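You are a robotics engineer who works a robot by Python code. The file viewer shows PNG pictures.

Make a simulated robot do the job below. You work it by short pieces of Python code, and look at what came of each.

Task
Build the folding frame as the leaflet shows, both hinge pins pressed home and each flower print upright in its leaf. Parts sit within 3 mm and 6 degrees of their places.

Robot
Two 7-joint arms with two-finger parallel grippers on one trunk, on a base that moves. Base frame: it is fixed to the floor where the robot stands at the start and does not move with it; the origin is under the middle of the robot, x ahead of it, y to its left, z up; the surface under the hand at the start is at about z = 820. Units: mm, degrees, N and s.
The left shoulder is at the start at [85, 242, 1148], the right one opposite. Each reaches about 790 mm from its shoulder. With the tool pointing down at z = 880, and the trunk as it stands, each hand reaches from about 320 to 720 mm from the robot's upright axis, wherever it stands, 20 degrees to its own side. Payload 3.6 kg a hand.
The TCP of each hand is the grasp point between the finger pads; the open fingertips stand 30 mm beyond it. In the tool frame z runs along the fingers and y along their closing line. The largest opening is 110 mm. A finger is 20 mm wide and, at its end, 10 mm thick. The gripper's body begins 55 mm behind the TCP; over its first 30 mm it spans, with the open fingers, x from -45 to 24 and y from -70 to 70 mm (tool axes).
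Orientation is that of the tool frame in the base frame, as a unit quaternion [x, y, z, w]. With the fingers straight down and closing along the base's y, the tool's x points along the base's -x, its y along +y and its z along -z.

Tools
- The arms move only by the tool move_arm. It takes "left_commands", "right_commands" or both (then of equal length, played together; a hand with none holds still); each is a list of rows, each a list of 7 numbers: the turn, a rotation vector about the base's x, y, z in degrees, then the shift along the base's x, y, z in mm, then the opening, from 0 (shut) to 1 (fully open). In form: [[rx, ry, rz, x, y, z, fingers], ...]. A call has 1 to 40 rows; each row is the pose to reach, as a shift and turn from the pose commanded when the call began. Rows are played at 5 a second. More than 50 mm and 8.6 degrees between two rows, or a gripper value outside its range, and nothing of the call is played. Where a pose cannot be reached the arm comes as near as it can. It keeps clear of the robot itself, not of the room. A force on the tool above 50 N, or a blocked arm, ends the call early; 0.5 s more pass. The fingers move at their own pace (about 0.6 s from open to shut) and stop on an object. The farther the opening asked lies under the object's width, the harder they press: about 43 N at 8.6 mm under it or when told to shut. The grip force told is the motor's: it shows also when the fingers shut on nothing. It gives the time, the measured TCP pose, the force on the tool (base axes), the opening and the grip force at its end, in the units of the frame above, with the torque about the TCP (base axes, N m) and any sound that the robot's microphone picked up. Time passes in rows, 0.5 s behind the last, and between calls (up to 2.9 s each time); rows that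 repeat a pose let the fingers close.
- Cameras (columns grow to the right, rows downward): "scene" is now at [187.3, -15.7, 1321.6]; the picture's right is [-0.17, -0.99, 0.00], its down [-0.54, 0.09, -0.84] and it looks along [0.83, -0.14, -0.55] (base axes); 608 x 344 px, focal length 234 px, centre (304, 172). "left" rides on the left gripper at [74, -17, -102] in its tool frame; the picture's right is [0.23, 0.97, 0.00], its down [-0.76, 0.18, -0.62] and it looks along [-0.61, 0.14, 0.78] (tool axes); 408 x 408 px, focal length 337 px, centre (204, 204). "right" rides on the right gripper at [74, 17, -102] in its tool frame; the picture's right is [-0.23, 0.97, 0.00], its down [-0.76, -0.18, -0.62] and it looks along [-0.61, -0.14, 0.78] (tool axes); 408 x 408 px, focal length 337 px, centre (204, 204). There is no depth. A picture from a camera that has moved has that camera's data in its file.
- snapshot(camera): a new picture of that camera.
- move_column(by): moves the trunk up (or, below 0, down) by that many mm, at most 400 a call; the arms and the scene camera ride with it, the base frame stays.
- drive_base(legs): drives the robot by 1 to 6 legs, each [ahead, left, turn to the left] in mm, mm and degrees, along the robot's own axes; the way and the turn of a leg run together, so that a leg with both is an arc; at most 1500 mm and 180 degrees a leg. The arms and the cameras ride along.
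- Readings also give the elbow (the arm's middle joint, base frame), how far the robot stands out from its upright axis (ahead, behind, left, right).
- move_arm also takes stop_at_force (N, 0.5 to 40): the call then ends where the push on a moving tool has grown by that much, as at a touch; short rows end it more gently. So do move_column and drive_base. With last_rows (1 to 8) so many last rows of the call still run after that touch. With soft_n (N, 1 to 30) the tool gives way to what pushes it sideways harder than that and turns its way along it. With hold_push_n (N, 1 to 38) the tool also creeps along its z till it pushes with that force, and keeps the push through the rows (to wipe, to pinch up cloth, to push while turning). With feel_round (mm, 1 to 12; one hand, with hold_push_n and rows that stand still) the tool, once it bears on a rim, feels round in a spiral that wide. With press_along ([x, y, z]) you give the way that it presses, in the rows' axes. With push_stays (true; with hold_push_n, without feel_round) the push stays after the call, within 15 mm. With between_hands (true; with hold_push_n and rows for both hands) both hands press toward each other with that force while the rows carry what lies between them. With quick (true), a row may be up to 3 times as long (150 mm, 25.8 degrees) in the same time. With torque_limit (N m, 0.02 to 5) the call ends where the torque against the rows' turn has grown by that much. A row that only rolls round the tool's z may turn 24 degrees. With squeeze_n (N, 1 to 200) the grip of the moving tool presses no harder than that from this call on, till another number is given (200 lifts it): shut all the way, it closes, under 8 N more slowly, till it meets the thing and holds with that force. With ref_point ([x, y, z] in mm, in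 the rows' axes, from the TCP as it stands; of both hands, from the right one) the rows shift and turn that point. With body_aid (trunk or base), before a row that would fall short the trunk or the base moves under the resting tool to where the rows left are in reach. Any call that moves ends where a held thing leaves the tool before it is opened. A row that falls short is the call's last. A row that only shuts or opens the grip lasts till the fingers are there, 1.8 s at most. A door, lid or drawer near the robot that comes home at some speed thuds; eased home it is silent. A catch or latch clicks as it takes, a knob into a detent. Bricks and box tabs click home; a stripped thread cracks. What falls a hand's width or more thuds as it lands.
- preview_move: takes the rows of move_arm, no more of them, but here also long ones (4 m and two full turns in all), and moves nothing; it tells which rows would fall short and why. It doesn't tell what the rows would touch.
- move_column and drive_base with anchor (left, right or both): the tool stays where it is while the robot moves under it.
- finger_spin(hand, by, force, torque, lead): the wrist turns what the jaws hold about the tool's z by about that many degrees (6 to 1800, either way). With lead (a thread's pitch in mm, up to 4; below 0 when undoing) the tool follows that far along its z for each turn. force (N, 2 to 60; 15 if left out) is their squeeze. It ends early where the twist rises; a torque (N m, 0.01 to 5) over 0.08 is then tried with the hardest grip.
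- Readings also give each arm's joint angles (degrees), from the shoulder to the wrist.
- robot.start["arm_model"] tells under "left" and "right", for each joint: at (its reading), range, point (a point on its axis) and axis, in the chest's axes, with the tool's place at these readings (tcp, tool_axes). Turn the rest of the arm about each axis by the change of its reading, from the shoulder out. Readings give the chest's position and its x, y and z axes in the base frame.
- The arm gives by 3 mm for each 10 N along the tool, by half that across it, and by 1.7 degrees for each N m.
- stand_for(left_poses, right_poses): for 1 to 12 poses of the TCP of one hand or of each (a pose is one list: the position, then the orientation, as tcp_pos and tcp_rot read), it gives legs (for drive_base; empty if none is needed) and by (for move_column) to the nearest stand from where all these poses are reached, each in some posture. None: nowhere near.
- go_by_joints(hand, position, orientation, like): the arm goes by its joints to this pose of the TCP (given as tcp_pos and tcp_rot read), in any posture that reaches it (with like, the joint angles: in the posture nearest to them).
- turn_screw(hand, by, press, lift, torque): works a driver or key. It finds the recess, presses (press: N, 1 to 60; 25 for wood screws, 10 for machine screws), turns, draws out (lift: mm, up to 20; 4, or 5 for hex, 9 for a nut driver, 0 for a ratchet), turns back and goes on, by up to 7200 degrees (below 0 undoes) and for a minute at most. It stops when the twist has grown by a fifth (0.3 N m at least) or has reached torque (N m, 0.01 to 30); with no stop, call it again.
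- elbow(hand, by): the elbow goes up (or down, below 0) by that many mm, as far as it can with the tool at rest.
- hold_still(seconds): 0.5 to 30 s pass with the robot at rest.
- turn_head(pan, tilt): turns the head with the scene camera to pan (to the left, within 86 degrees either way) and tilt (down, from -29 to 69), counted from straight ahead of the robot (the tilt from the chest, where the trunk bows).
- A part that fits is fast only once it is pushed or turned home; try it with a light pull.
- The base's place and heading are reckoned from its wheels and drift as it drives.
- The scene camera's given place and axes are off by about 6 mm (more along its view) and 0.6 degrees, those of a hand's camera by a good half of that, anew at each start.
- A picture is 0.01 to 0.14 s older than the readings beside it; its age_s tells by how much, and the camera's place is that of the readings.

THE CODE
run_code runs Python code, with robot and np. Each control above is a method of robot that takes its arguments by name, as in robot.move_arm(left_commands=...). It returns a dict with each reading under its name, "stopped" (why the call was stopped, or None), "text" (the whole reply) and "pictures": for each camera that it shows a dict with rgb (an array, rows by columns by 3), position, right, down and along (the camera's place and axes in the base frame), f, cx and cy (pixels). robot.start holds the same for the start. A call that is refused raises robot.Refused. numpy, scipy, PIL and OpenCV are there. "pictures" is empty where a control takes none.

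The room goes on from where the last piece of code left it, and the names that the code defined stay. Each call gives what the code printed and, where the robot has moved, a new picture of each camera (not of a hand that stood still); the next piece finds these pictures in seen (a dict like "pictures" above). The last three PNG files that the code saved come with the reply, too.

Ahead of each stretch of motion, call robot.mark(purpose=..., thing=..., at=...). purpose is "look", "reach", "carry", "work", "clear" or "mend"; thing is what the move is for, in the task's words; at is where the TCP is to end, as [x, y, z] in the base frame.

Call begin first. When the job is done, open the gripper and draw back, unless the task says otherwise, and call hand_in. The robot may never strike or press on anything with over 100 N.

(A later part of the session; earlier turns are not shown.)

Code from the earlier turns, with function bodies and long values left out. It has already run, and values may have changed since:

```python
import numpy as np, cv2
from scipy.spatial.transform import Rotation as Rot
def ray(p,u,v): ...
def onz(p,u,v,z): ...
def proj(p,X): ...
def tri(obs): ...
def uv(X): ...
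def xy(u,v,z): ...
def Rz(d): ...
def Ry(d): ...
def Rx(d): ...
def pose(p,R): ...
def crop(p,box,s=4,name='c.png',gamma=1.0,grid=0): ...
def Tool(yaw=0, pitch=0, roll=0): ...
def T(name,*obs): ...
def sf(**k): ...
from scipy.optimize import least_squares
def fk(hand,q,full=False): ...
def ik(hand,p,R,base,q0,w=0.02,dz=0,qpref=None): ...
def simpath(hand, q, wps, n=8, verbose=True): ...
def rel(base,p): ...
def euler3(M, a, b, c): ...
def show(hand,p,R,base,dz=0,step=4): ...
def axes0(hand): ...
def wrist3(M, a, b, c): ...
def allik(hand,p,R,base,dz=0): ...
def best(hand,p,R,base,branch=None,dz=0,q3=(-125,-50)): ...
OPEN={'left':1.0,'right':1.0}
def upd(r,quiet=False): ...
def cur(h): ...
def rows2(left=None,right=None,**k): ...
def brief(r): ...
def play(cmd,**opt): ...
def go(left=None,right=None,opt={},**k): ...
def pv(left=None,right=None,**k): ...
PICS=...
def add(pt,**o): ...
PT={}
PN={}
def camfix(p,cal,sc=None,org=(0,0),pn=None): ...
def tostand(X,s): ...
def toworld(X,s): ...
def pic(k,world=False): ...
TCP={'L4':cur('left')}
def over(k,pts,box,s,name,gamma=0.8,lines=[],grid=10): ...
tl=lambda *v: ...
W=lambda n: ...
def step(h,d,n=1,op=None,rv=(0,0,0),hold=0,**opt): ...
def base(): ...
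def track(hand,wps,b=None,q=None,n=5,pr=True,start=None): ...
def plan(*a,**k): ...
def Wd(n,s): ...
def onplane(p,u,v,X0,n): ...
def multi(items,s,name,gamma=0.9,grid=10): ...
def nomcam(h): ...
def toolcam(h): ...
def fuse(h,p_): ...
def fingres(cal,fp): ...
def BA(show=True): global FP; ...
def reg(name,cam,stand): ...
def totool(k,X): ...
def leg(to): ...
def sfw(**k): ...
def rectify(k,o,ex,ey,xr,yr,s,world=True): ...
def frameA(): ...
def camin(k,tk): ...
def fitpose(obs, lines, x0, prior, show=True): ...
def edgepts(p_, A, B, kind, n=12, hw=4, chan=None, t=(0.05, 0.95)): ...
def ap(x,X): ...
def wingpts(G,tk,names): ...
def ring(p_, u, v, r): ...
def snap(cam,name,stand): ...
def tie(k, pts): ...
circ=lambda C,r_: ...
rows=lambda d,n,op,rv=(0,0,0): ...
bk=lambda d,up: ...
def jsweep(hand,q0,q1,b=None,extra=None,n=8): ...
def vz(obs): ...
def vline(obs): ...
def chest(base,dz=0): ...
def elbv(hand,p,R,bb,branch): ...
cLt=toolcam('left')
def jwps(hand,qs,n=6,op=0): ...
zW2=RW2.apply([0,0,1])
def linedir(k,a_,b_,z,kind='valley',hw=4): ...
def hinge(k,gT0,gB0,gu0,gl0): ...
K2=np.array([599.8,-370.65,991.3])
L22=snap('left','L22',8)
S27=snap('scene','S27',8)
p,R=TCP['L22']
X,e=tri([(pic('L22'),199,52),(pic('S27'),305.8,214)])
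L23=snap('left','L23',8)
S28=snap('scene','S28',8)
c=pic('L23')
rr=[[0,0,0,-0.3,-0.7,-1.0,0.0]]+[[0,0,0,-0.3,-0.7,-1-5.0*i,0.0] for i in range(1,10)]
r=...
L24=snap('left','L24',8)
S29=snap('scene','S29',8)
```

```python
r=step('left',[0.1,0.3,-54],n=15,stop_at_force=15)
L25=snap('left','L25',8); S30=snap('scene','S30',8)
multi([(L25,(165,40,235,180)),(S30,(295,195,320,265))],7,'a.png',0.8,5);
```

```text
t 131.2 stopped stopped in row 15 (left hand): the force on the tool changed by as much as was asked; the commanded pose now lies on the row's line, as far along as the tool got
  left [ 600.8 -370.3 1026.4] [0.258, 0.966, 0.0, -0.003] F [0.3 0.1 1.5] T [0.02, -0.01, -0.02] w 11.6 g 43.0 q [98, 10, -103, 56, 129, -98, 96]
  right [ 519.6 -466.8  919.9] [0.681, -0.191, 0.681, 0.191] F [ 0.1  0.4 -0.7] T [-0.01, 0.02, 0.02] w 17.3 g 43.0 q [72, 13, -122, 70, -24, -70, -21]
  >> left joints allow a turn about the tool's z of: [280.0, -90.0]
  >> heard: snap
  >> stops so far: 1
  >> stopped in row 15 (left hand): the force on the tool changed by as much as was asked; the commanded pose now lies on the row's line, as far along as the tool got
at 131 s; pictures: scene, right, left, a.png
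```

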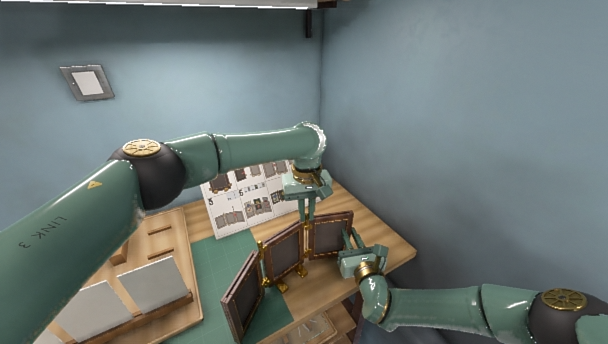

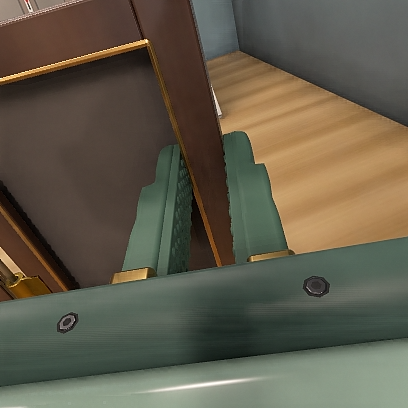

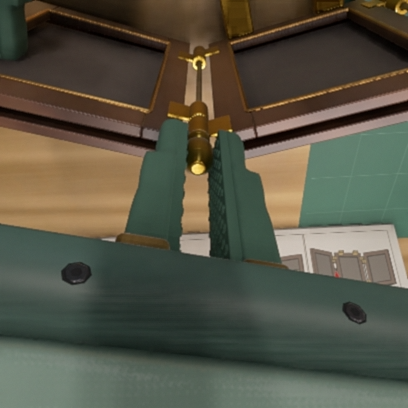

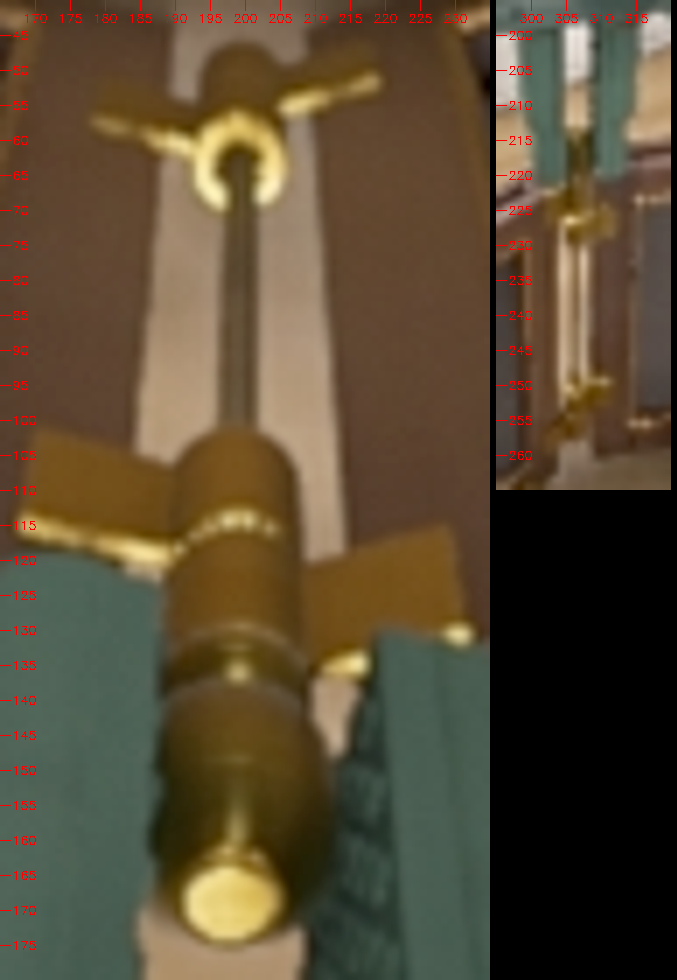

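```python
r=step('left',[0,0,2.7],n=2,hold=1)
L26=snap('left','L26',8)
multi([(L25,(175,95,225,180)),(L26,(175,95,225,180))],8,'a.png',0.8,5)
CARD={n:tostand((PT[a]+PT[b_])/2,8) for n,(a,b_) in dict(R=('cR_L','cR_R'),M=('cM_L','cM_R'),L=('cL_L','cL_R')).items()}; print(CARD)
KL=K2+Rz(-1.05).apply([0,139.1,0])
SLOT=dict(mid=(KL+K2)/2+Rz(-1.05).apply([8.4,0,0]),left=KL+Rz(29).apply([8.4,69.9,0]),right=K2+Rz(-30.7).apply([8.4,-69.9,0])); HD=dict(mid=-1.05,left=29,right=-30.7); print(SLOT)
def ev(bb,yp):
    o=[]
    for n,X in CARD.items():
        o.append(min(best('left',[X[0],X[1],z],Tool(yp),bb,-1)[0] for z in (1007,1175)))
    for n,X in SLOT.items():
        o.append(min(best('left',[X[0],X[1],z],Tool(HD[n]+(90 if yp<0 else -90)),bb,-1)[0] for z in (1025,1180)))
    return np.round(o)
for bb in [base()]+[(*xy(u_,v_,0)[:2],h_) for u_,v_,h_ in [(200,74,-55),(228,74,-58),(180,40,-50),(160,20,-48),(200,40,-58),(160,40,-60)]]:
    print(np.round(bb),ev(bb,77),ev(bb,-103))
```

```text
t 132.0 stopped None
  left [ 600.3 -371.4 1026.3] [0.256, 0.967, 0.0, -0.004] F [-0.1 -1.  -4.5] T [-0.11, 0.0, 0.0] w 11.6 g 43.0 q [98, 10, -103, 56, 129, -97, 97]
  right [ 520.  -466.9  919.8] [0.682, -0.19, 0.681, 0.19] F [ 0.3  0.5 -0.2] T [0.02, 0.02, 0.03] w 17.3 g 42.7 q [72, 13, -122, 70, -24, -70, -21]
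  >> left joints allow a turn about the tool's z of: [280.0, -90.0]
  >> stops so far: 1
{'R': array([727.5, -22.1, 993.8]), 'M': array([754.6,  94.2, 993.3]), 'L': array([781.6, 210.8, 993.3])}
{'mid': array([ 609.5, -301.3,  991.3]), 'left': array([ 575.8, -166.4,  991.3]), 'right': array([ 571.3, -435. ,  991.3])}
[170.  39. -52.] [10. -1. -1. 22. 17. -1.] [17.  9. -1. 22. 17. -1.]
[211.  30. -55.] [11. -1. -1. 20. 16. 20.] [11. 11. -1. 20. 16. 12.]
[238.  25. -58.] [-1. -1. -1. 19. 11. 27.] [-1. -1. -1. 19. 11. 24.]
[184.   1. -50.] [ 8.  5. -1. 20. 17. 18.] [14. 11. -1. 20. 17.  8.]
[161. -14. -48.] [ 3.  8. -1. 20. 17. 18.] [16. 10. -1. 20. 17.  4.]
[204.  -3. -58.] [ 3. -1. -1. 18.  9. 26.] [ 3. -1. -1. 18.  9. 26.]
[165.   6. -60.] [ 3. -1. -1. 19. 13. 27.] [ 7. -1. -1. 19. 13. 20.]
at 132 s; pictures: scene, right, a.png
```

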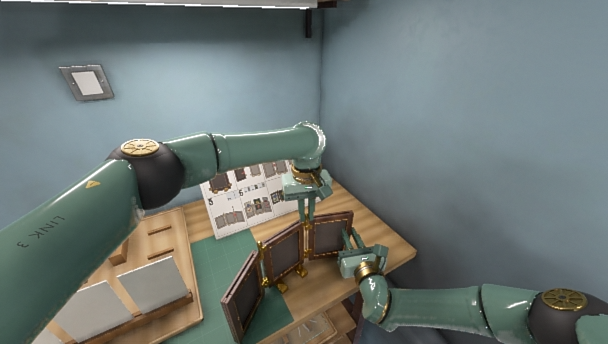

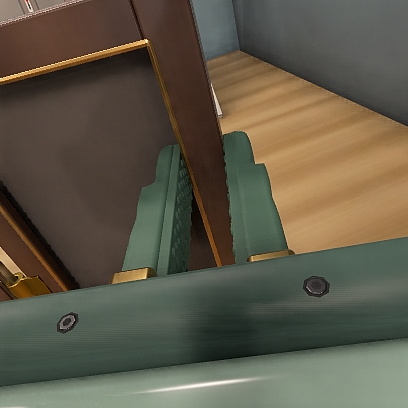

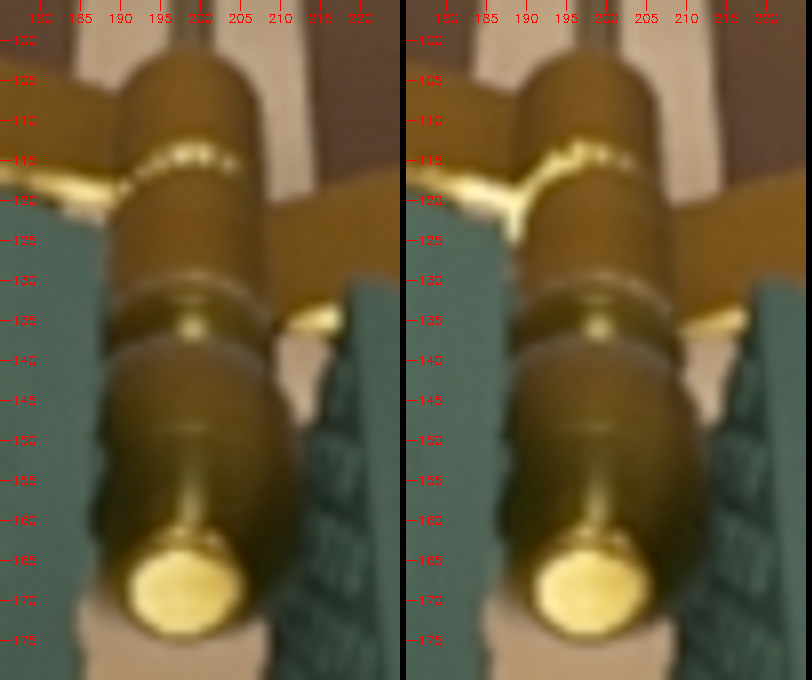

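```python
def ev(bb,yp):
    o=[]
    for n,X in CARD.items():
        o.append(min(best('left',[X[0],X[1],z],Tool(yp),bb,-1,q3=(-135,-40))[0] for z in (1007,1055)))
    for n,X in SLOT.items():
        t=best('left',[X[0],X[1],1180],Tool(HD[n]+(90 if yp<0 else -90)),bb,-1); o.append(t[0] if t[1] is not None and t[1][3]>35 else -1)
    return np.round(o)
res=[]
for h_ in (-55,-50,-45,-40,-35):
  for u_ in (150,180,210,240):
    for v_ in (0,35,70,105):
        bb=(*xy(u_,v_,0)[:2],h_)
        for yp in (77,-103):
            e=ev(bb,yp); res.append((e.min(),(u_,v_,h_),yp,e))
res.sort(key=lambda t:-t[0])
for yp in (77,-103):
    for t in [t for t in res if t[2]==yp][:7]: print(t)
print(ev(base(),77),ev(base(),-103))
```

```text
(np.float64(-1.0), (150, 0, -55), 77, array([-1., -1., -1., 19., 15., 26.]))
(np.float64(-1.0), (150, 35, -55), 77, array([-1.,  3., -1., 20., 17., 29.]))
(np.float64(-1.0), (150, 70, -55), 77, array([ 6.,  4., -1., 21., 17., -1.]))
(np.float64(-1.0), (150, 105, -55), 77, array([14., -1., -1., 23., 18., -1.]))
(np.float64(-1.0), (180, 0, -55), 77, array([ 2., -1., -1., 18., 14., 24.]))
(np.float64(-1.0), (180, 35, -55), 77, array([ 4., -1., -1., 19., 16., 28.]))
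(np.float64(-1.0), (180, 70, -55), 77, array([11.,  1., -1., 20., 17., -1.]))
(np.float64(12.0), (210, 0, -40), -103, array([24., 24., 34., 20., 17., 12.]))
(np.float64(3.0), (240, 0, -35), -103, array([21., 21., 30., 20., 17.,  3.]))
(np.float64(-1.0), (150, 0, -55), -103, array([27., -1., -1., 19., 15., 24.]))
(np.float64(-1.0), (150, 35, -55), -103, array([-1., 29., -1., 20., 17., 20.]))
(np.float64(-1.0), (150, 70, -55), -103, array([29., 28., -1., 21., 17., -1.]))
(np.float64(-1.0), (150, 105, -55), -103, array([31., 27., -1., 23., 18., -1.]))
(np.float64(-1.0), (180, 0, -55), -103, array([20., -1., -1., 18., 14., 24.]))
[12. -1. -1. 22. 17. -1.] [29. 27. -1. 22. 17. -1.]
at 132 s; pictures: none, as the robot has not moved
```

```python
b=base(); h=b[2]; pl,Rl=cur('left'); pr,Rr=cur('right')
cL_,cR_=tostand(PT['cR_L'],8),tostand(PT['cR_R'],8); d=cL_-cR_; ypick=np.degrees(np.arctan2(d[1],d[0]))-180; print(ypick,np.linalg.norm(d))
for a,b_ in (('cL_L','cR_R'),('cM_L','cM_R')): d=tostand(PT[a],8)-tostand(PT[b_],8); print(np.degrees(np.arctan2(d[1],d[0]))-180)
ypick=-103.0
wl=[(pl+[0,0,45],Rl,0.33,20),(pl+[15,90,85],Tool(-45),0.33),(CARD['R']+[-10,-45,95],Tool(-95),0.3),(CARD['R']+[0,0,70],Tool(ypick),0.3,25)]
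wr=[(pr-35*zW2+[0,0,3],Rr,0.33,15),(rel(b,[530,-100,1070]),Tool(h+8,90,180),0.4)]
track('left',wl+[(CARD['R']+[0,0,14],Tool(ypick))]); track('right',wr); print(elbv('right',wr[-1][0],wr[-1][1],b,-1))
pre=dict(left_commands=[[0,0,0,0,0,-2.2,0.0],[0,0,0,0,0,-2.2,0.33],[0,0,0,0,0,-2.2,0.33]],right_commands=[[0,0,0,0,0,0,0.0],[0,0,0,0,0,0,0.0],[0,0,0,*map(float,(-0.5*zW2)[:2]),0,0.33]])
OPEN.update(left=0.33,right=0.33); c=rows2(wl,wr); OPEN.update(left=0,right=0)
c={k:pre[k]+c[k] for k in c}; print(len(c['left_commands']),robot.preview_move(**c)['text']); print(np.array(c['right_commands'])[:8])
```

```text
-103.32691340588576 102.12218912996815
-103.05593866893102
-102.56885166038745
   q [ 102.   10. -102.   56.  134. -103.   99.] jump 1 margin 30 el [ 605.  -83. 1280.]
   q [ 110.   29. -103.   84.  136. -103.   93.] jump 7 margin 28 el [ 664.    3. 1317.]
   q [ 103.   71.  -94.  111.  131. -113.   34.] jump 16 margin 30 el [ 697.  221. 1265.]
   q [  99.   79.  -93.  115.  126. -109.   19.] jump 3 margin 29 el [ 684.  264. 1254.]
   q [  73.   78.  -75.  114.  116. -104.   16.] jump 5 margin 29 el [ 683.  263. 1223.]
   q [  73.   18. -124.   81.  -22.  -77.  -22.] jump 2 margin 23 el [ 125. -415. 1120.]
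   q [  75.   36. -103.  118.   -1.  -95.  -48.] jump 9 margin 26 el [  41. -448. 1149.]
-432.4861205791877
20 every row is in reach
[[  0.    0.    0.    0.    0.    0.    0. ]
 [  0.    0.    0.    0.    0.    0.    0. ]
 [  0.    0.    0.   -0.4   0.3   0.    0.3]
 [  0.    0.    0.   -0.5   0.3   0.    0.3]
 [ -0.   -0.   -0.   -1.8   1.1   0.2   0.3]
 [ -0.   -0.   -0.   -5.    3.    0.5   0.3]
 [ -0.   -0.   -0.  -10.    5.9   1.1   0.3]
 [ -0.   -0.   -0.1 -16.4   9.6   2.3   0.3]]
at 132 s; pictures: scene
```

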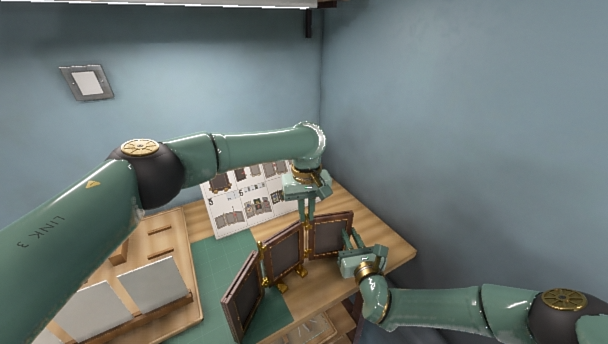

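```python
robot.mark(purpose="clear",thing="hinge pin",at=(pl+[0,0,45]).round().tolist())
n0=7
c1={k:v[:3] for k,v in c.items()}
r=play(c1)
robot.mark(purpose="reach",thing="flower print",at=(CARD['R']+[0,0,14]).round().tolist())
r=go(wl,wr); print(uv(np.array(r['right_elbow'])))
L27=snap('left','L27',8)
over('L27',[cL_,cR_],(120,0,290,290),4,'a.png',0.8,grid=20)
```

```text
t 133.4 stopped None
  left [ 600.4 -371.1 1025.6] [0.256, 0.967, 0.0, -0.004] F [-0.4 -0.1  0. ] T [-0.03, 0.0, 0.02] w 36.4 g 0.0 q [98, 10, -103, 56, 129, -97, 96]
  right [ 519.  -466.   919.7] [0.682, -0.19, 0.681, 0.19] F [-0.1  0.4 -0.3] T [0.01, 0.02, -0.01] w 36.1 g 0.0 q [72, 13, -122, 70, -24, -70, -21]
  >> left joints allow a turn about the tool's z of: [280.0, -90.0]
  >> right joints allow a turn about the tool's z of: [240.0, -170.0]
  >> stops so far: 1
t 137.4 stopped None
  left [ 727.2  -22.1 1063.8] [0.784, 0.621, 0.0, 0.001] F [-0.2  0.3 -0.5] T [-0.01, 0.0, 0.04] w 33.6 g 0.0 q [95, 80, -89, 115, 126, -110, 19]
  right [ 417.7 -441.5 1069.6] [0.656, -0.264, 0.655, 0.265] F [-0.9  0.2  0.3] T [0.06, 0.03, -0.01] w 44.5 g 0.0 q [80, 34, -109, 118, 2, -98, -42]
  >> left joints allow a turn about the tool's z of: [190.0, -150.0]
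  >> right joints allow a turn about the tool's z of: [320.0, -170.0]
  >> stops so far: 1
[ 145.8 -433.3 1167.7]
at 137 s; pictures: scene, right, left, a.png
```

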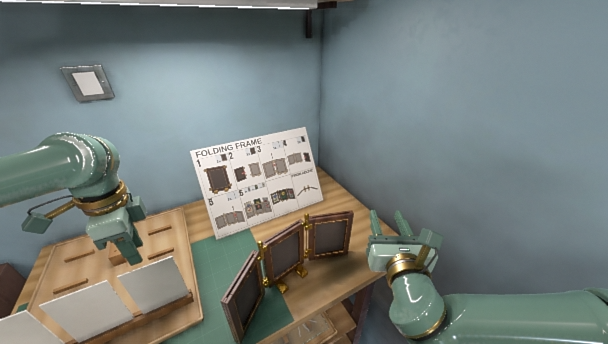

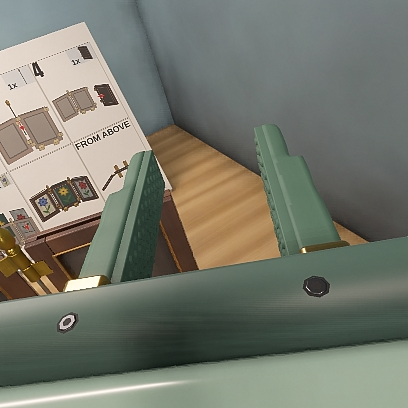

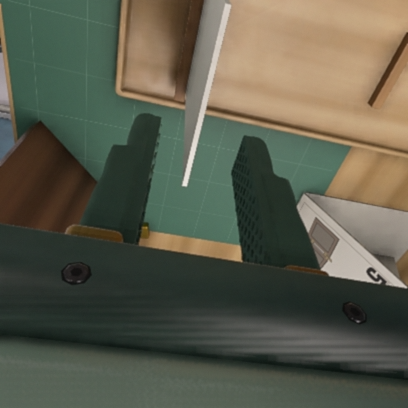

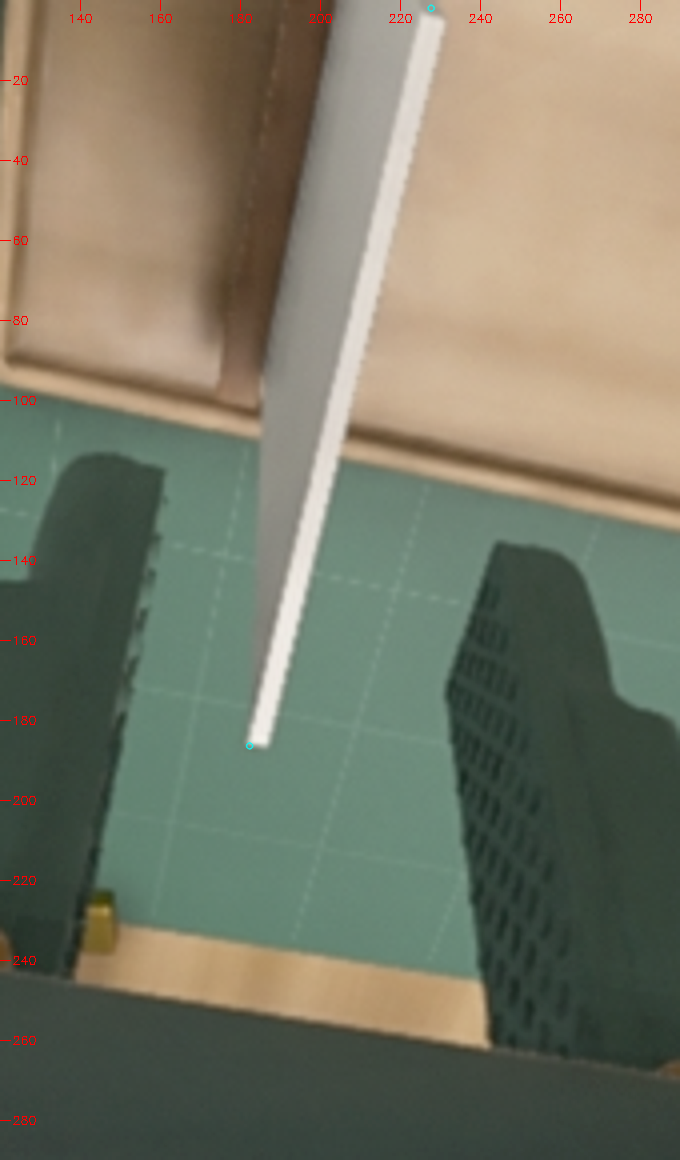

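```python
def cardtop(k,a_,b_,w=102.0):
    c=pic(k); A,B=onz(c,*a_,993.3),onz(c,*b_,993.3); print('ends',totool(k,A),totool(k,B),'width',round(np.linalg.norm(A-B),1)); d=B-A
    return (A+B)/2,np.degrees(np.arctan2(d[1],d[0]))
C0,y0=cardtop('L27',(228.3,3.8),(184.6,186.3)); print(C0,y0)
print('back face at rack top',[totool('L27',onz(pic('L27'),u,v,z)) for u,v in [(185.7,94),(203,3)] for z in (845,855)])
print('far edge',totool('L27',onplane(pic('L27'),185.3,95,C0+Rz(y0).apply([51,0,0]),Rz(y0).apply([1,0,0]))))
```

```text
ends [50.4  1.8 70.6] [-51.4   2.6  70.7] width 101.7
[728.4 -22.8 993.3] -102.75790839928173
back face at rack top [array([-49.5,  -2.1, 219. ]), array([-45.8,  -2.6, 209. ]), array([ 28.3,  -3.5, 219. ]), array([ 29.7,  -3.9, 209. ])]
far edge [-51.4  -2.2 221.2]
at 137 s; pictures: none, as the robot has not moved
```

```python
p,R=TCP['L27']; RPk=Tool(-102.9); G=C0+RPk.apply([0,-3.4,0]); G[2]=1007.3
rr=plan('left',[(G+[0,0,22],RPk,0.22,22),(G,RPk,0.22,18)],start=(p,R))
rr+=[rr[-1][:6]+[0.0]]*3
r=play({'left_commands':rr})
L28=snap('left','L28',8)
```

```text
t 139.8 stopped None
  left [ 726.6  -21.3 1008.3] [0.781, 0.624, 0.0, 0.0] F [0.  0.4 0.2] T [-0.01, 0.03, 0.02] w 1.6 g 43.3 q [88, 79, -91, 114, 115, -99, 14]
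  right [ 417.6 -441.4 1069.6] [0.656, -0.264, 0.655, 0.266] F [-1.4 -0.3  0.6] T [-0.01, -0.01, -0.02] w 44.5 g 0.1 q [80, 34, -109, 118, 2, -98, -42]
  >> left joints allow a turn about the tool's z of: [180.0, -160.0]
  >> stops so far: 1
at 140 s; pictures: scene, right, left
```

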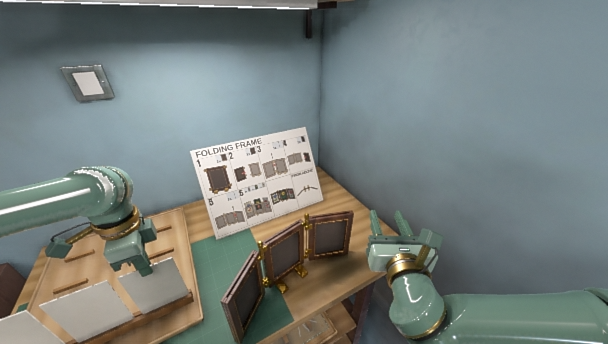

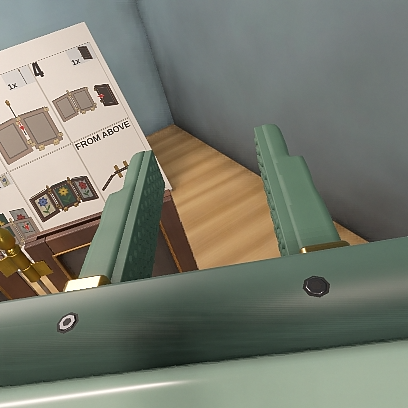

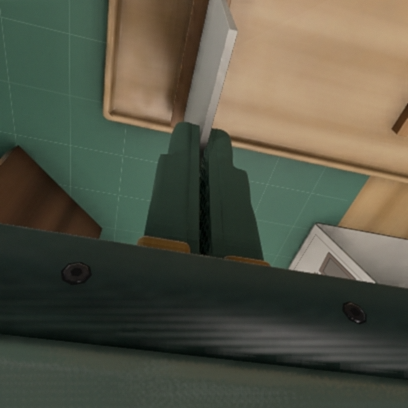

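```python
robot.mark(purpose="carry",thing="flower print",at=[609,-301,1025])
p,R=cur('left')
wl=[(p+[0,0,40],R,0,18),(p+[-20,-40,130],Tool(-150),0),([650,-160,1203],Tool(-236),0)]
track('left',wl); pv(left=wl)
```

```text
q [ 109.   79. -107.  115.  123. -103.   17.] jump 6 margin 29 el [ 683.  264. 1261.]
   q [ 126.   70. -112.  112.  139. -114.  -20.] jump 7 margin 25 el [ 690.  227. 1308.]
   q [ 119.   50.  -94.  102.  151. -124.  -88.] jump 14 margin 13 el [ 694.  120. 1335.]
{'left_commands': 23} every row is in reach
at 140 s; pictures: scene
```

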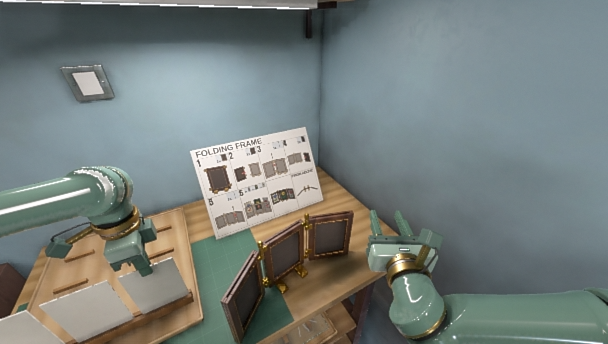

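```python
c=rows2(left=wl); t=robot.preview_move(**c)['text']
if t.startswith('every row'):
    r=play(c)
else: print(t)
```

```text
t 144.8 stopped None
  left [ 649.9 -159.6 1202.5] [0.882, -0.471, -0.002, 0.001] F [ 0.6 -0.6 -0.2] T [0.02, 0.0, 0.0] w 1.6 g 43.5 q [105, 50, -77, 102, 154, -139, -76]
  right [ 417.8 -441.6 1069.5] [0.656, -0.264, 0.655, 0.265] F [ 0.5 -0.4 -0.1] T [0.03, 0.01, 0.02] w 44.5 g 0.0 q [80, 34, -109, 118, 2, -98, -42]
  >> left joints allow a turn about the tool's z of: [110.0, -290.0]
  >> stops so far: 1
at 145 s; pictures: scene, right, left
```

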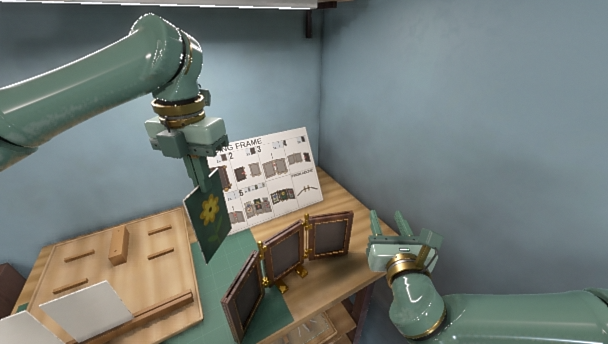

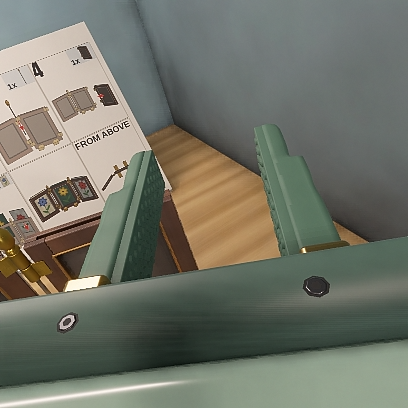

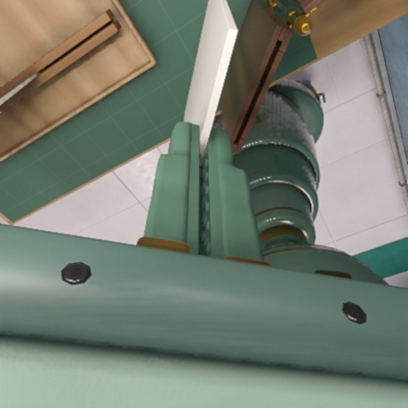

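```python
L29=reg('L29','left',8); S31=reg('S31','scene',8)
multi([(S31,(175,160,245,275)),(L29,(175,0,250,150))],7,'a.png',0.85,10)
multi([(L29,(225,0,330,160))],7,'b.png',0.7,10)
```

```text
at 145 s; pictures: a.png, b.png
```

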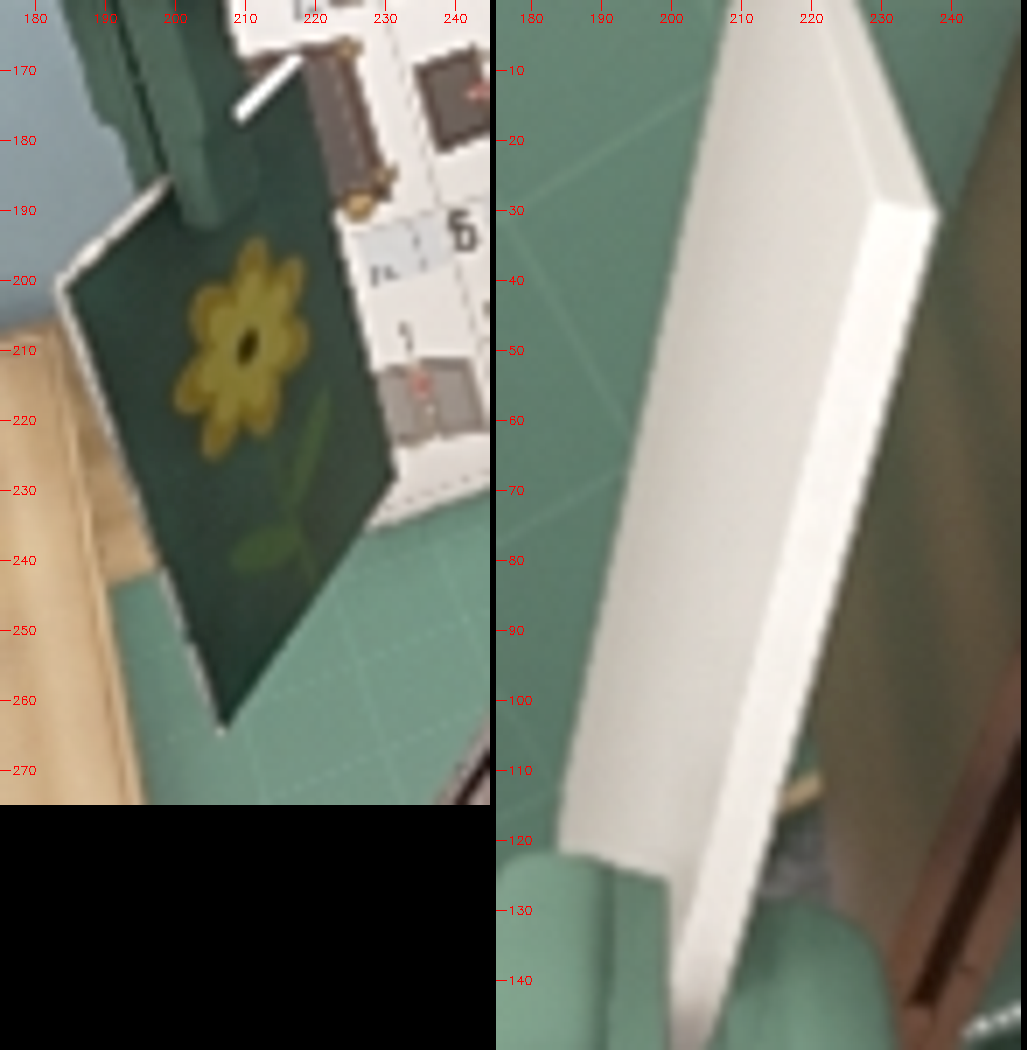

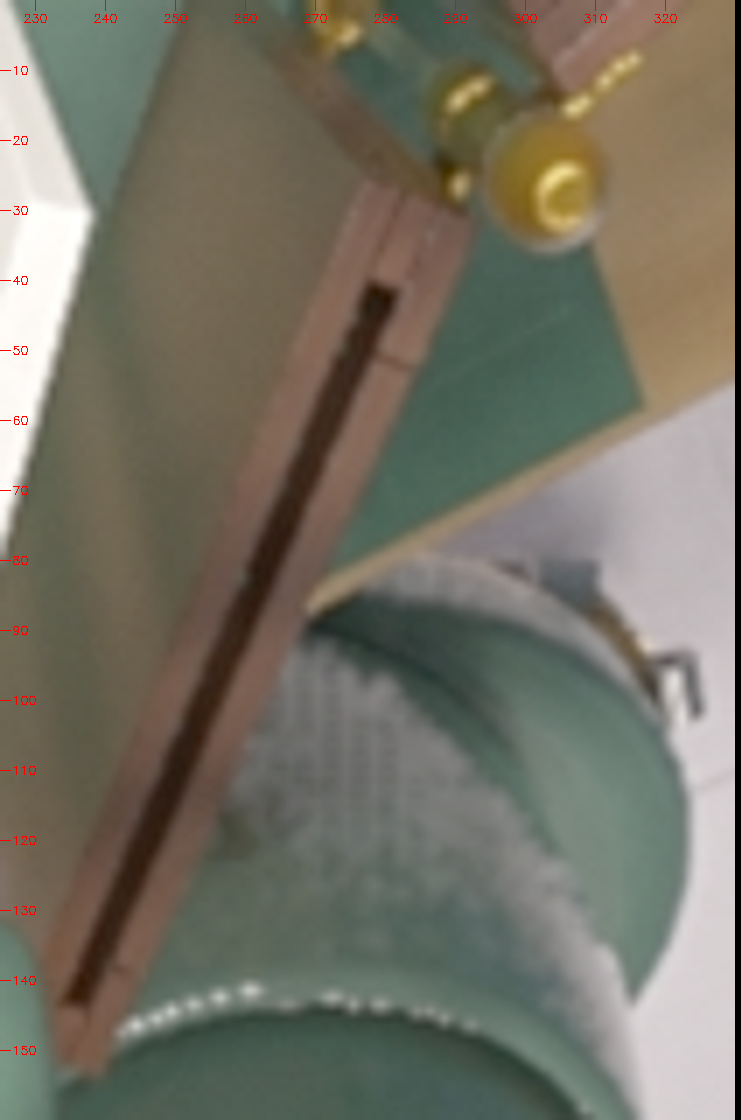

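```python
def fitcard(kL,kS,top,sc,side,bot,H0=162,Hs=4):
    cS=camin(kS,kL) if kS else None; p_=PICS[kL][0]
    Eb=edgepts(p_,*bot,'edge',8,3)
    def f(x):
        R_=Rot.from_rotvec(np.radians(x[3:6])); T_=lambda a,b,z:R_.apply([a*50.9,b*1.5,z])+x[:3]; H=x[6]; o=[]
        o+=[(proj(cLt,T_(1,-1,0))-top[0])/.6,(proj(cLt,T_(1,1,0))-top[1])/.6]
        def ln(A,B,u,s):
            a_,b_=proj(cLt,np.array([A,B])); d=(b_-a_)/np.linalg.norm(b_-a_); return [((u[0]-a_[0])*d[1]-(u[1]-a_[1])*d[0])/s]
        o+=[ln(T_(1,-1,H),T_(-1,-1,H),u,.5) for u in Eb]+[ln(T_(1,s_,0),T_(1,s_,H),u,.6) for s_,u in zip((-1,1),side)]
        for (a,z),u in sc.items(): o.append((proj(cS,T_(a,1,z*H)+x[7:10])-u)/.4)
        o.append((x-[0,0,14.5,0,0,0,H0,0,0,0])/[2,.3,1.2,.6,.5,.4,Hs,.8,.8,.8]); return np.concatenate(o)
    s=least_squares(f,[0,0,14.5,0,0,0,H0,0,0,0]); x=s.x; print(x.round(2).tolist(),'\n sd',np.sqrt(np.diag(np.linalg.inv(s.jac.T@s.jac))).round(2).tolist(),'\n',s.fun.round(1))
    R_=Rot.from_rotvec(np.radians(x[3:6])); B=[R_.apply([a*50.9,0,x[6]])+x[:3] for a in (1,-1)]; print('bottom corners',B[0].round(2).tolist(),B[1].round(2).tolist()); return x,np.array(B)
xc,BC=fitcard('L29','S31',[(228.7,28.7),(238.2,30.2)],{(-1,0):(184.3,201.7),(1,0):(218,169.3),(-1,1):(207,264.5),(1,1):(231.7,228.3)},[(221.3,0),(227,0)],[(207.8,1),(184,120)])
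c=pic('L29'); A,B=onz(c,279.6,41,991.3),onz(c,235.7,143.4,991.3); d=B-A; print('left slot',(A+B)/2,np.linalg.norm(d),np.degrees(np.arctan2(d[1],d[0]))-90); SLOT['left']=(A+B)/2; HD['left']=np.degrees(np.arctan2(d[1],d[0]))-90
print(onz(c,305.2,27.6,1014.5),KL)
```

```text
[-0.36, -0.02, 16.45, -0.02, 0.19, -0.18, 163.85, -0.43, 0.09, 0.8] 
 sd [0.17, 0.18, 0.74, 0.08, 0.2, 0.18, 1.1, 0.6, 0.57, 0.7] 
 [ 0.7 -0.9  0.2  0.6  0.1  0.  -0.  -0.1 -0.1 -0.2 -0.3  0.3 -0.8 -0.6
 -0.7 -0.4 -0.1 -0.3  0.1  0.3  0.9 -0.8 -0.2 -0.1  1.6 -0.   0.4 -0.4
  0.5 -0.5  0.1  1. ]
bottom corners [51.08, -0.13, 180.13] [-50.72, 0.18, 180.46]
left slot [ 577.4 -165.2  991.3] 103.48235675473367 29.29917919866655
[ 604.6 -230.4 1014.5] [ 602.3 -231.6  991.3]
at 145 s; pictures: none, as the robot has not moved
```

```python
RM=Tool(HD['mid']+90); tg=SLOT['mid']+[0.8,0.5,0]
wl=[([615,-275,1206],Tool(-264),0),(tg+RM.apply([0,7,0])+[0,0,202],RM,0,14)]
r=go(left=wl)
L30=snap('left','L30',8); S32=snap('scene','S32',8)
multi([(L30,(160,0,240,135)),(S32,(245,200,320,262))],8,'a.png',0.8,10)
```

```text
t 147.0 stopped None
  left [ 602.7 -301.8 1192.9] [-0.701, 0.713, 0.001, 0.002] F [-0.4  0.1 -0.1] T [0.0, 0.03, 0.0] w 1.6 g 43.2 q [102, 22, -74, 75, 145, -140, -112]
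  right [ 417.7 -441.6 1069.4] [0.656, -0.265, 0.655, 0.265] F [-0.5 -0.2  0.6] T [0.02, 0.0, -0.01] w 44.5 g 0.0 q [80, 34, -109, 118, 2, -98, -42]
  >> left joints allow a turn about the tool's z of: [80.0, -320.0]
  >> stops so far: 1
at 147 s; pictures: scene, left, a.png
```

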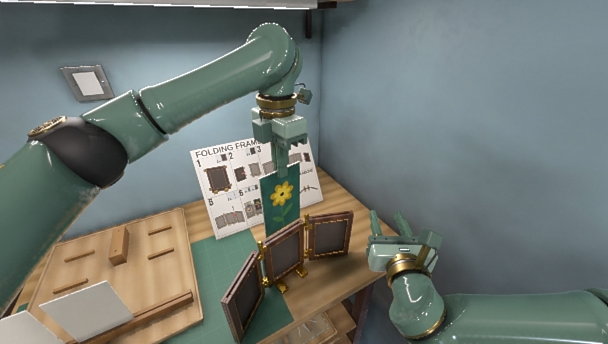

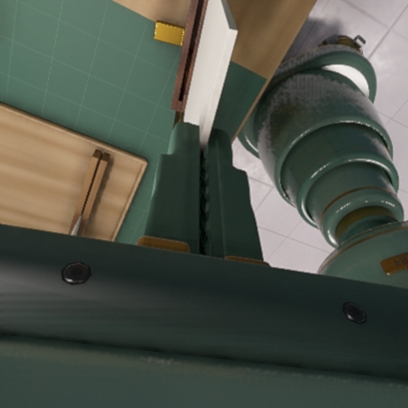

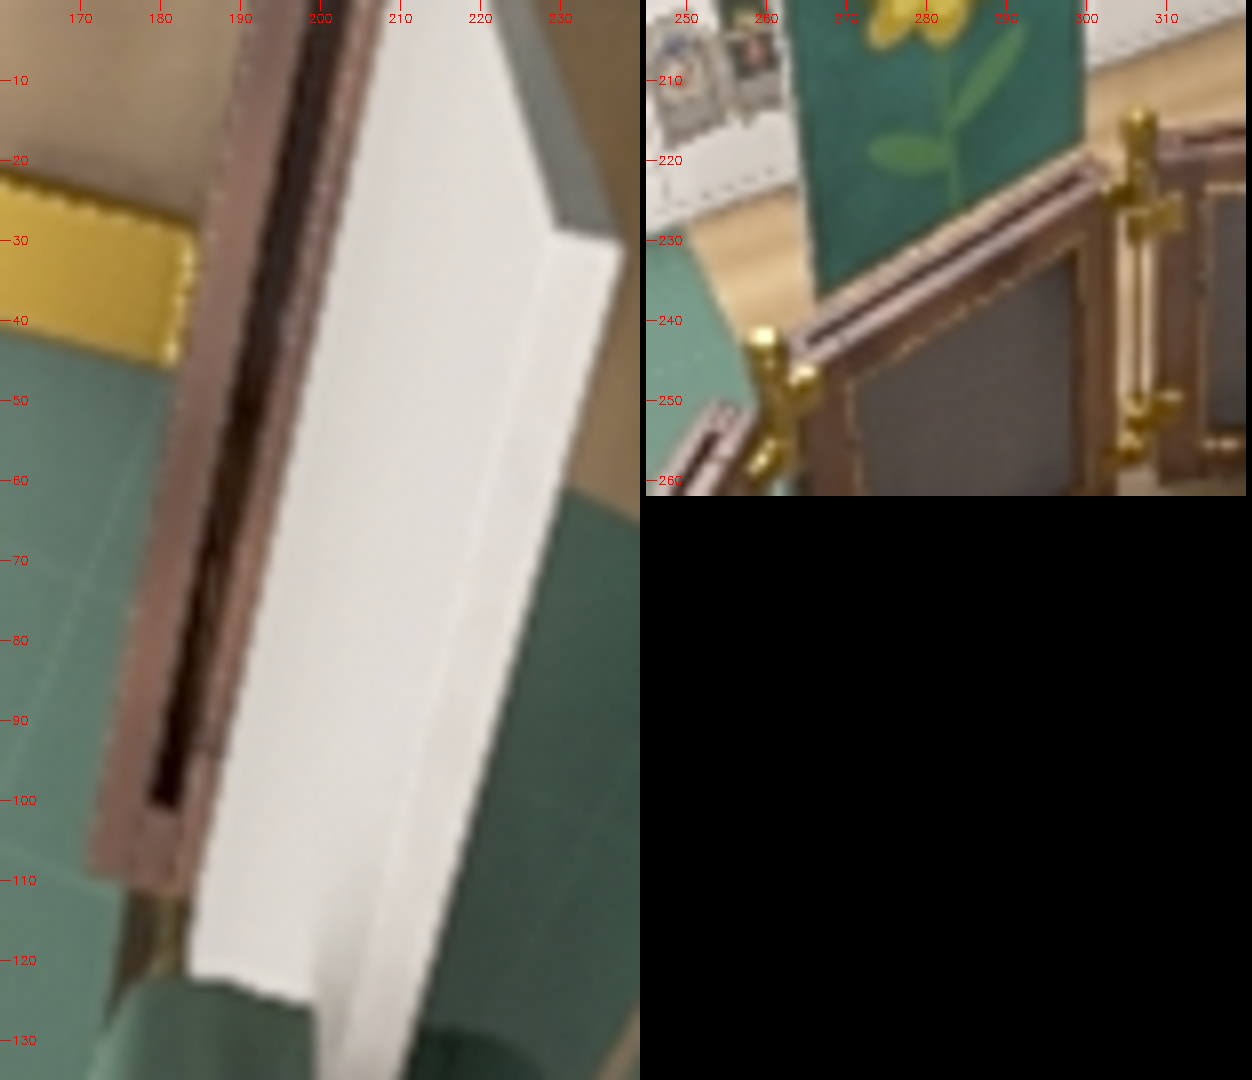

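```python
def slotfit(k,far,near,BC,ztop=991.3):
    p,R=TCP[k]; zt=p[2]-ztop; n=R.inv().apply([0,0,1.]); X0=R.inv().apply([0,0,-zt])
    E=edgepts(PICS[k][0],near,far,'valley',14,4.5,t=(0.03,0.94)); X=np.array([onplane(cLt,*e,X0,n) for e in E]); co=np.polyfit(X[:,0],X[:,1],1)
    F=onplane(cLt,*far,X0,n); dirn=np.array([1,co[0],0]); dirn/=np.linalg.norm(dirn); F[1]=np.polyval(co,F[0]); Cn=F+dirn*51.9
    bc=BC.mean(0); ang=np.degrees(np.arctan(co[0])-np.arctan2(*(BC[0]-BC[1])[[1,0]]))
    print('slot far end',F.round(2).tolist(),'centre',Cn.round(2).tolist(),'angle',round(ang,2),'res',np.abs(np.polyval(co,X[:,0])-X[:,1]).max().round(2))
    d=R.apply(Cn-bc); print('world shift',d.round(2).tolist(),'yaw',round(-ang,2),'tool tilt',np.degrees(np.cross(R.apply([0,0,1]),[0,0,-1])).round(2).tolist()); return d,-ang
d,dy=slotfit('L30',(180.3,101.3),(200.8,0),BC)
c=pic('S32'); p,R=TCP['L30']; nn=R.apply([0,1,0])
e=lambda u,v,X:R.inv().apply(onplane(c,u,v,X,nn)-p)
print('scene: print',e(266.3,237.5,p+1.5*nn),e(300,217.7,p+1.5*nn),'slot',e(265.3,242.7,p-7*nn),e(300,221.5,p-7*nn))
```

```text
slot far end [-51.04, -6.45, 202.17] centre [0.85, -6.12, 202.17] angle 0.54 res 0.22
world shift [6.18, -0.69, -21.86] yaw -0.54 tool tilt [-0.21, 0.11, 0.0]
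scene: print [-52.7   1.5 176.5] [ 48.2   1.5 178.1] slot [-52.4  -7.  201.8] [ 55.2  -7.  202.2]
at 147 s; pictures: none, as the robot has not moved
```

```python
robot.mark(purpose="work",thing="flower print",at=[609,-303,1025])
r=step('left',[6.15,-1.0,-18.5],n=3,rv=(0,0,-0.5))
L31=snap('left','L31',8); S33=snap('scene','S33',8)
multi([(L31,(165,0,225,135)),(S33,(250,208,315,255))],10,'a.png',0.8,5)
```

```text
t 148.0 stopped None
  left [ 607.9 -302.7 1174.5] [-0.699, 0.716, 0.001, 0.004] F [-0.4  0.  -0.7] T [-0.05, -0.04, -0.01] w 1.6 g 42.9 q [98, 23, -73, 76, 141, -139, -113]
  right [ 417.8 -441.8 1069.4] [0.656, -0.265, 0.655, 0.266] F [-0.1  0.4 -0.3] T [-0.01, 0.04, -0.02] w 44.5 g 0.0 q [80, 34, -109, 118, 2, -98, -42]
  >> left joints allow a turn about the tool's z of: [70.0, -330.0]
  >> stops so far: 1
at 148 s; pictures: scene, right, left, a.png
```

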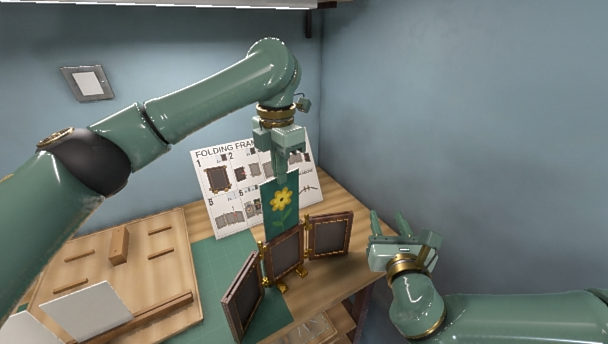

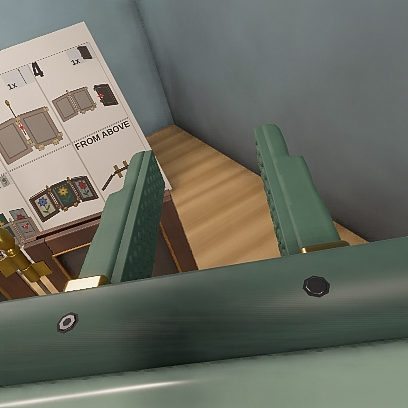

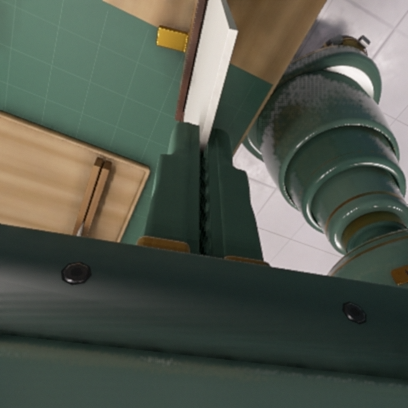

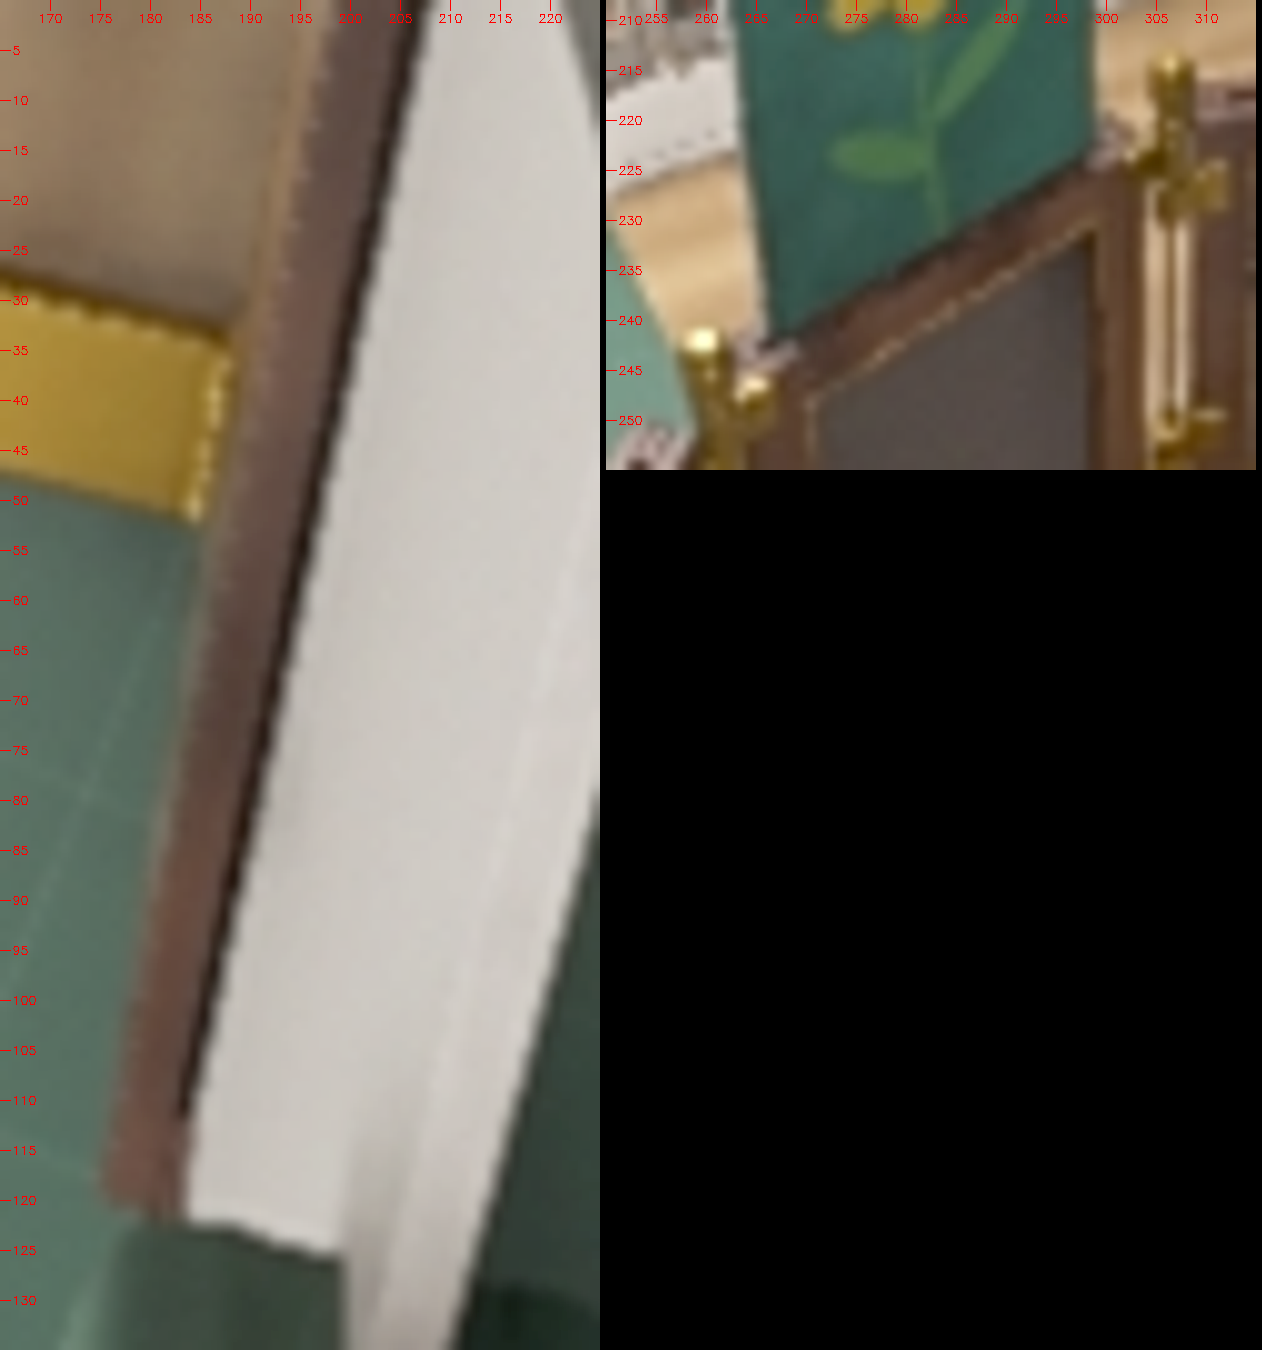

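```python
print(proj(cLt,[BC[1][0],-1.5,BC[1][2]]))
rr=[[0,0,0,0.6,0,-1.5,0.0]]+[[0,0,0,0.6,0,-1.5-3*i,0.0] for i in range(1,5)]
r=play(dict(left_commands=rr),stop_at_force=3)
if not r['stopped']:
    dz=cur('left')[0][2]-1025
    r=step('left',[0,0,-dz],n=28,stop_at_force=4)
```

```text
[184.7 111.8]
t 149.4 stopped None
  left [ 609.6 -301.9 1162.1] [-0.699, 0.715, 0.0, 0.002] F [-0.4  0.8 -0.9] T [-0.01, -0.01, 0.01] w 1.6 g 43.0 q [97, 23, -73, 76, 139, -138, -114]
  right [ 417.7 -441.6 1069.5] [0.655, -0.265, 0.656, 0.265] F [ 0.4 -0.2  0.2] T [0.0, 0.0, -0.01] w 44.5 g 0.2 q [80, 34, -109, 118, 2, -98, -42]
  >> left joints allow a turn about the tool's z of: [70.0, -330.0]
  >> stops so far: 1
t 155.4 stopped None
  left [ 608.4 -302.2 1023.7] [-0.699, 0.715, 0.001, 0.003] F [ 0.8 -0.3  0.2] T [0.03, 0.0, -0.03] w 1.6 g 42.7 q [77, 23, -68, 79, 115, -126, -124]
  right [ 417.7 -441.6 1069.5] [0.656, -0.265, 0.655, 0.266] F [-0.5 -0.4  0.4] T [0.0, 0.01, -0.01] w 44.5 g 0.0 q [80, 34, -109, 118, 2, -98, -42]
  >> left joints allow a turn about the tool's z of: [60.0, -330.0]
  >> stops so far: 1
at 155 s; pictures: scene, right, left
```

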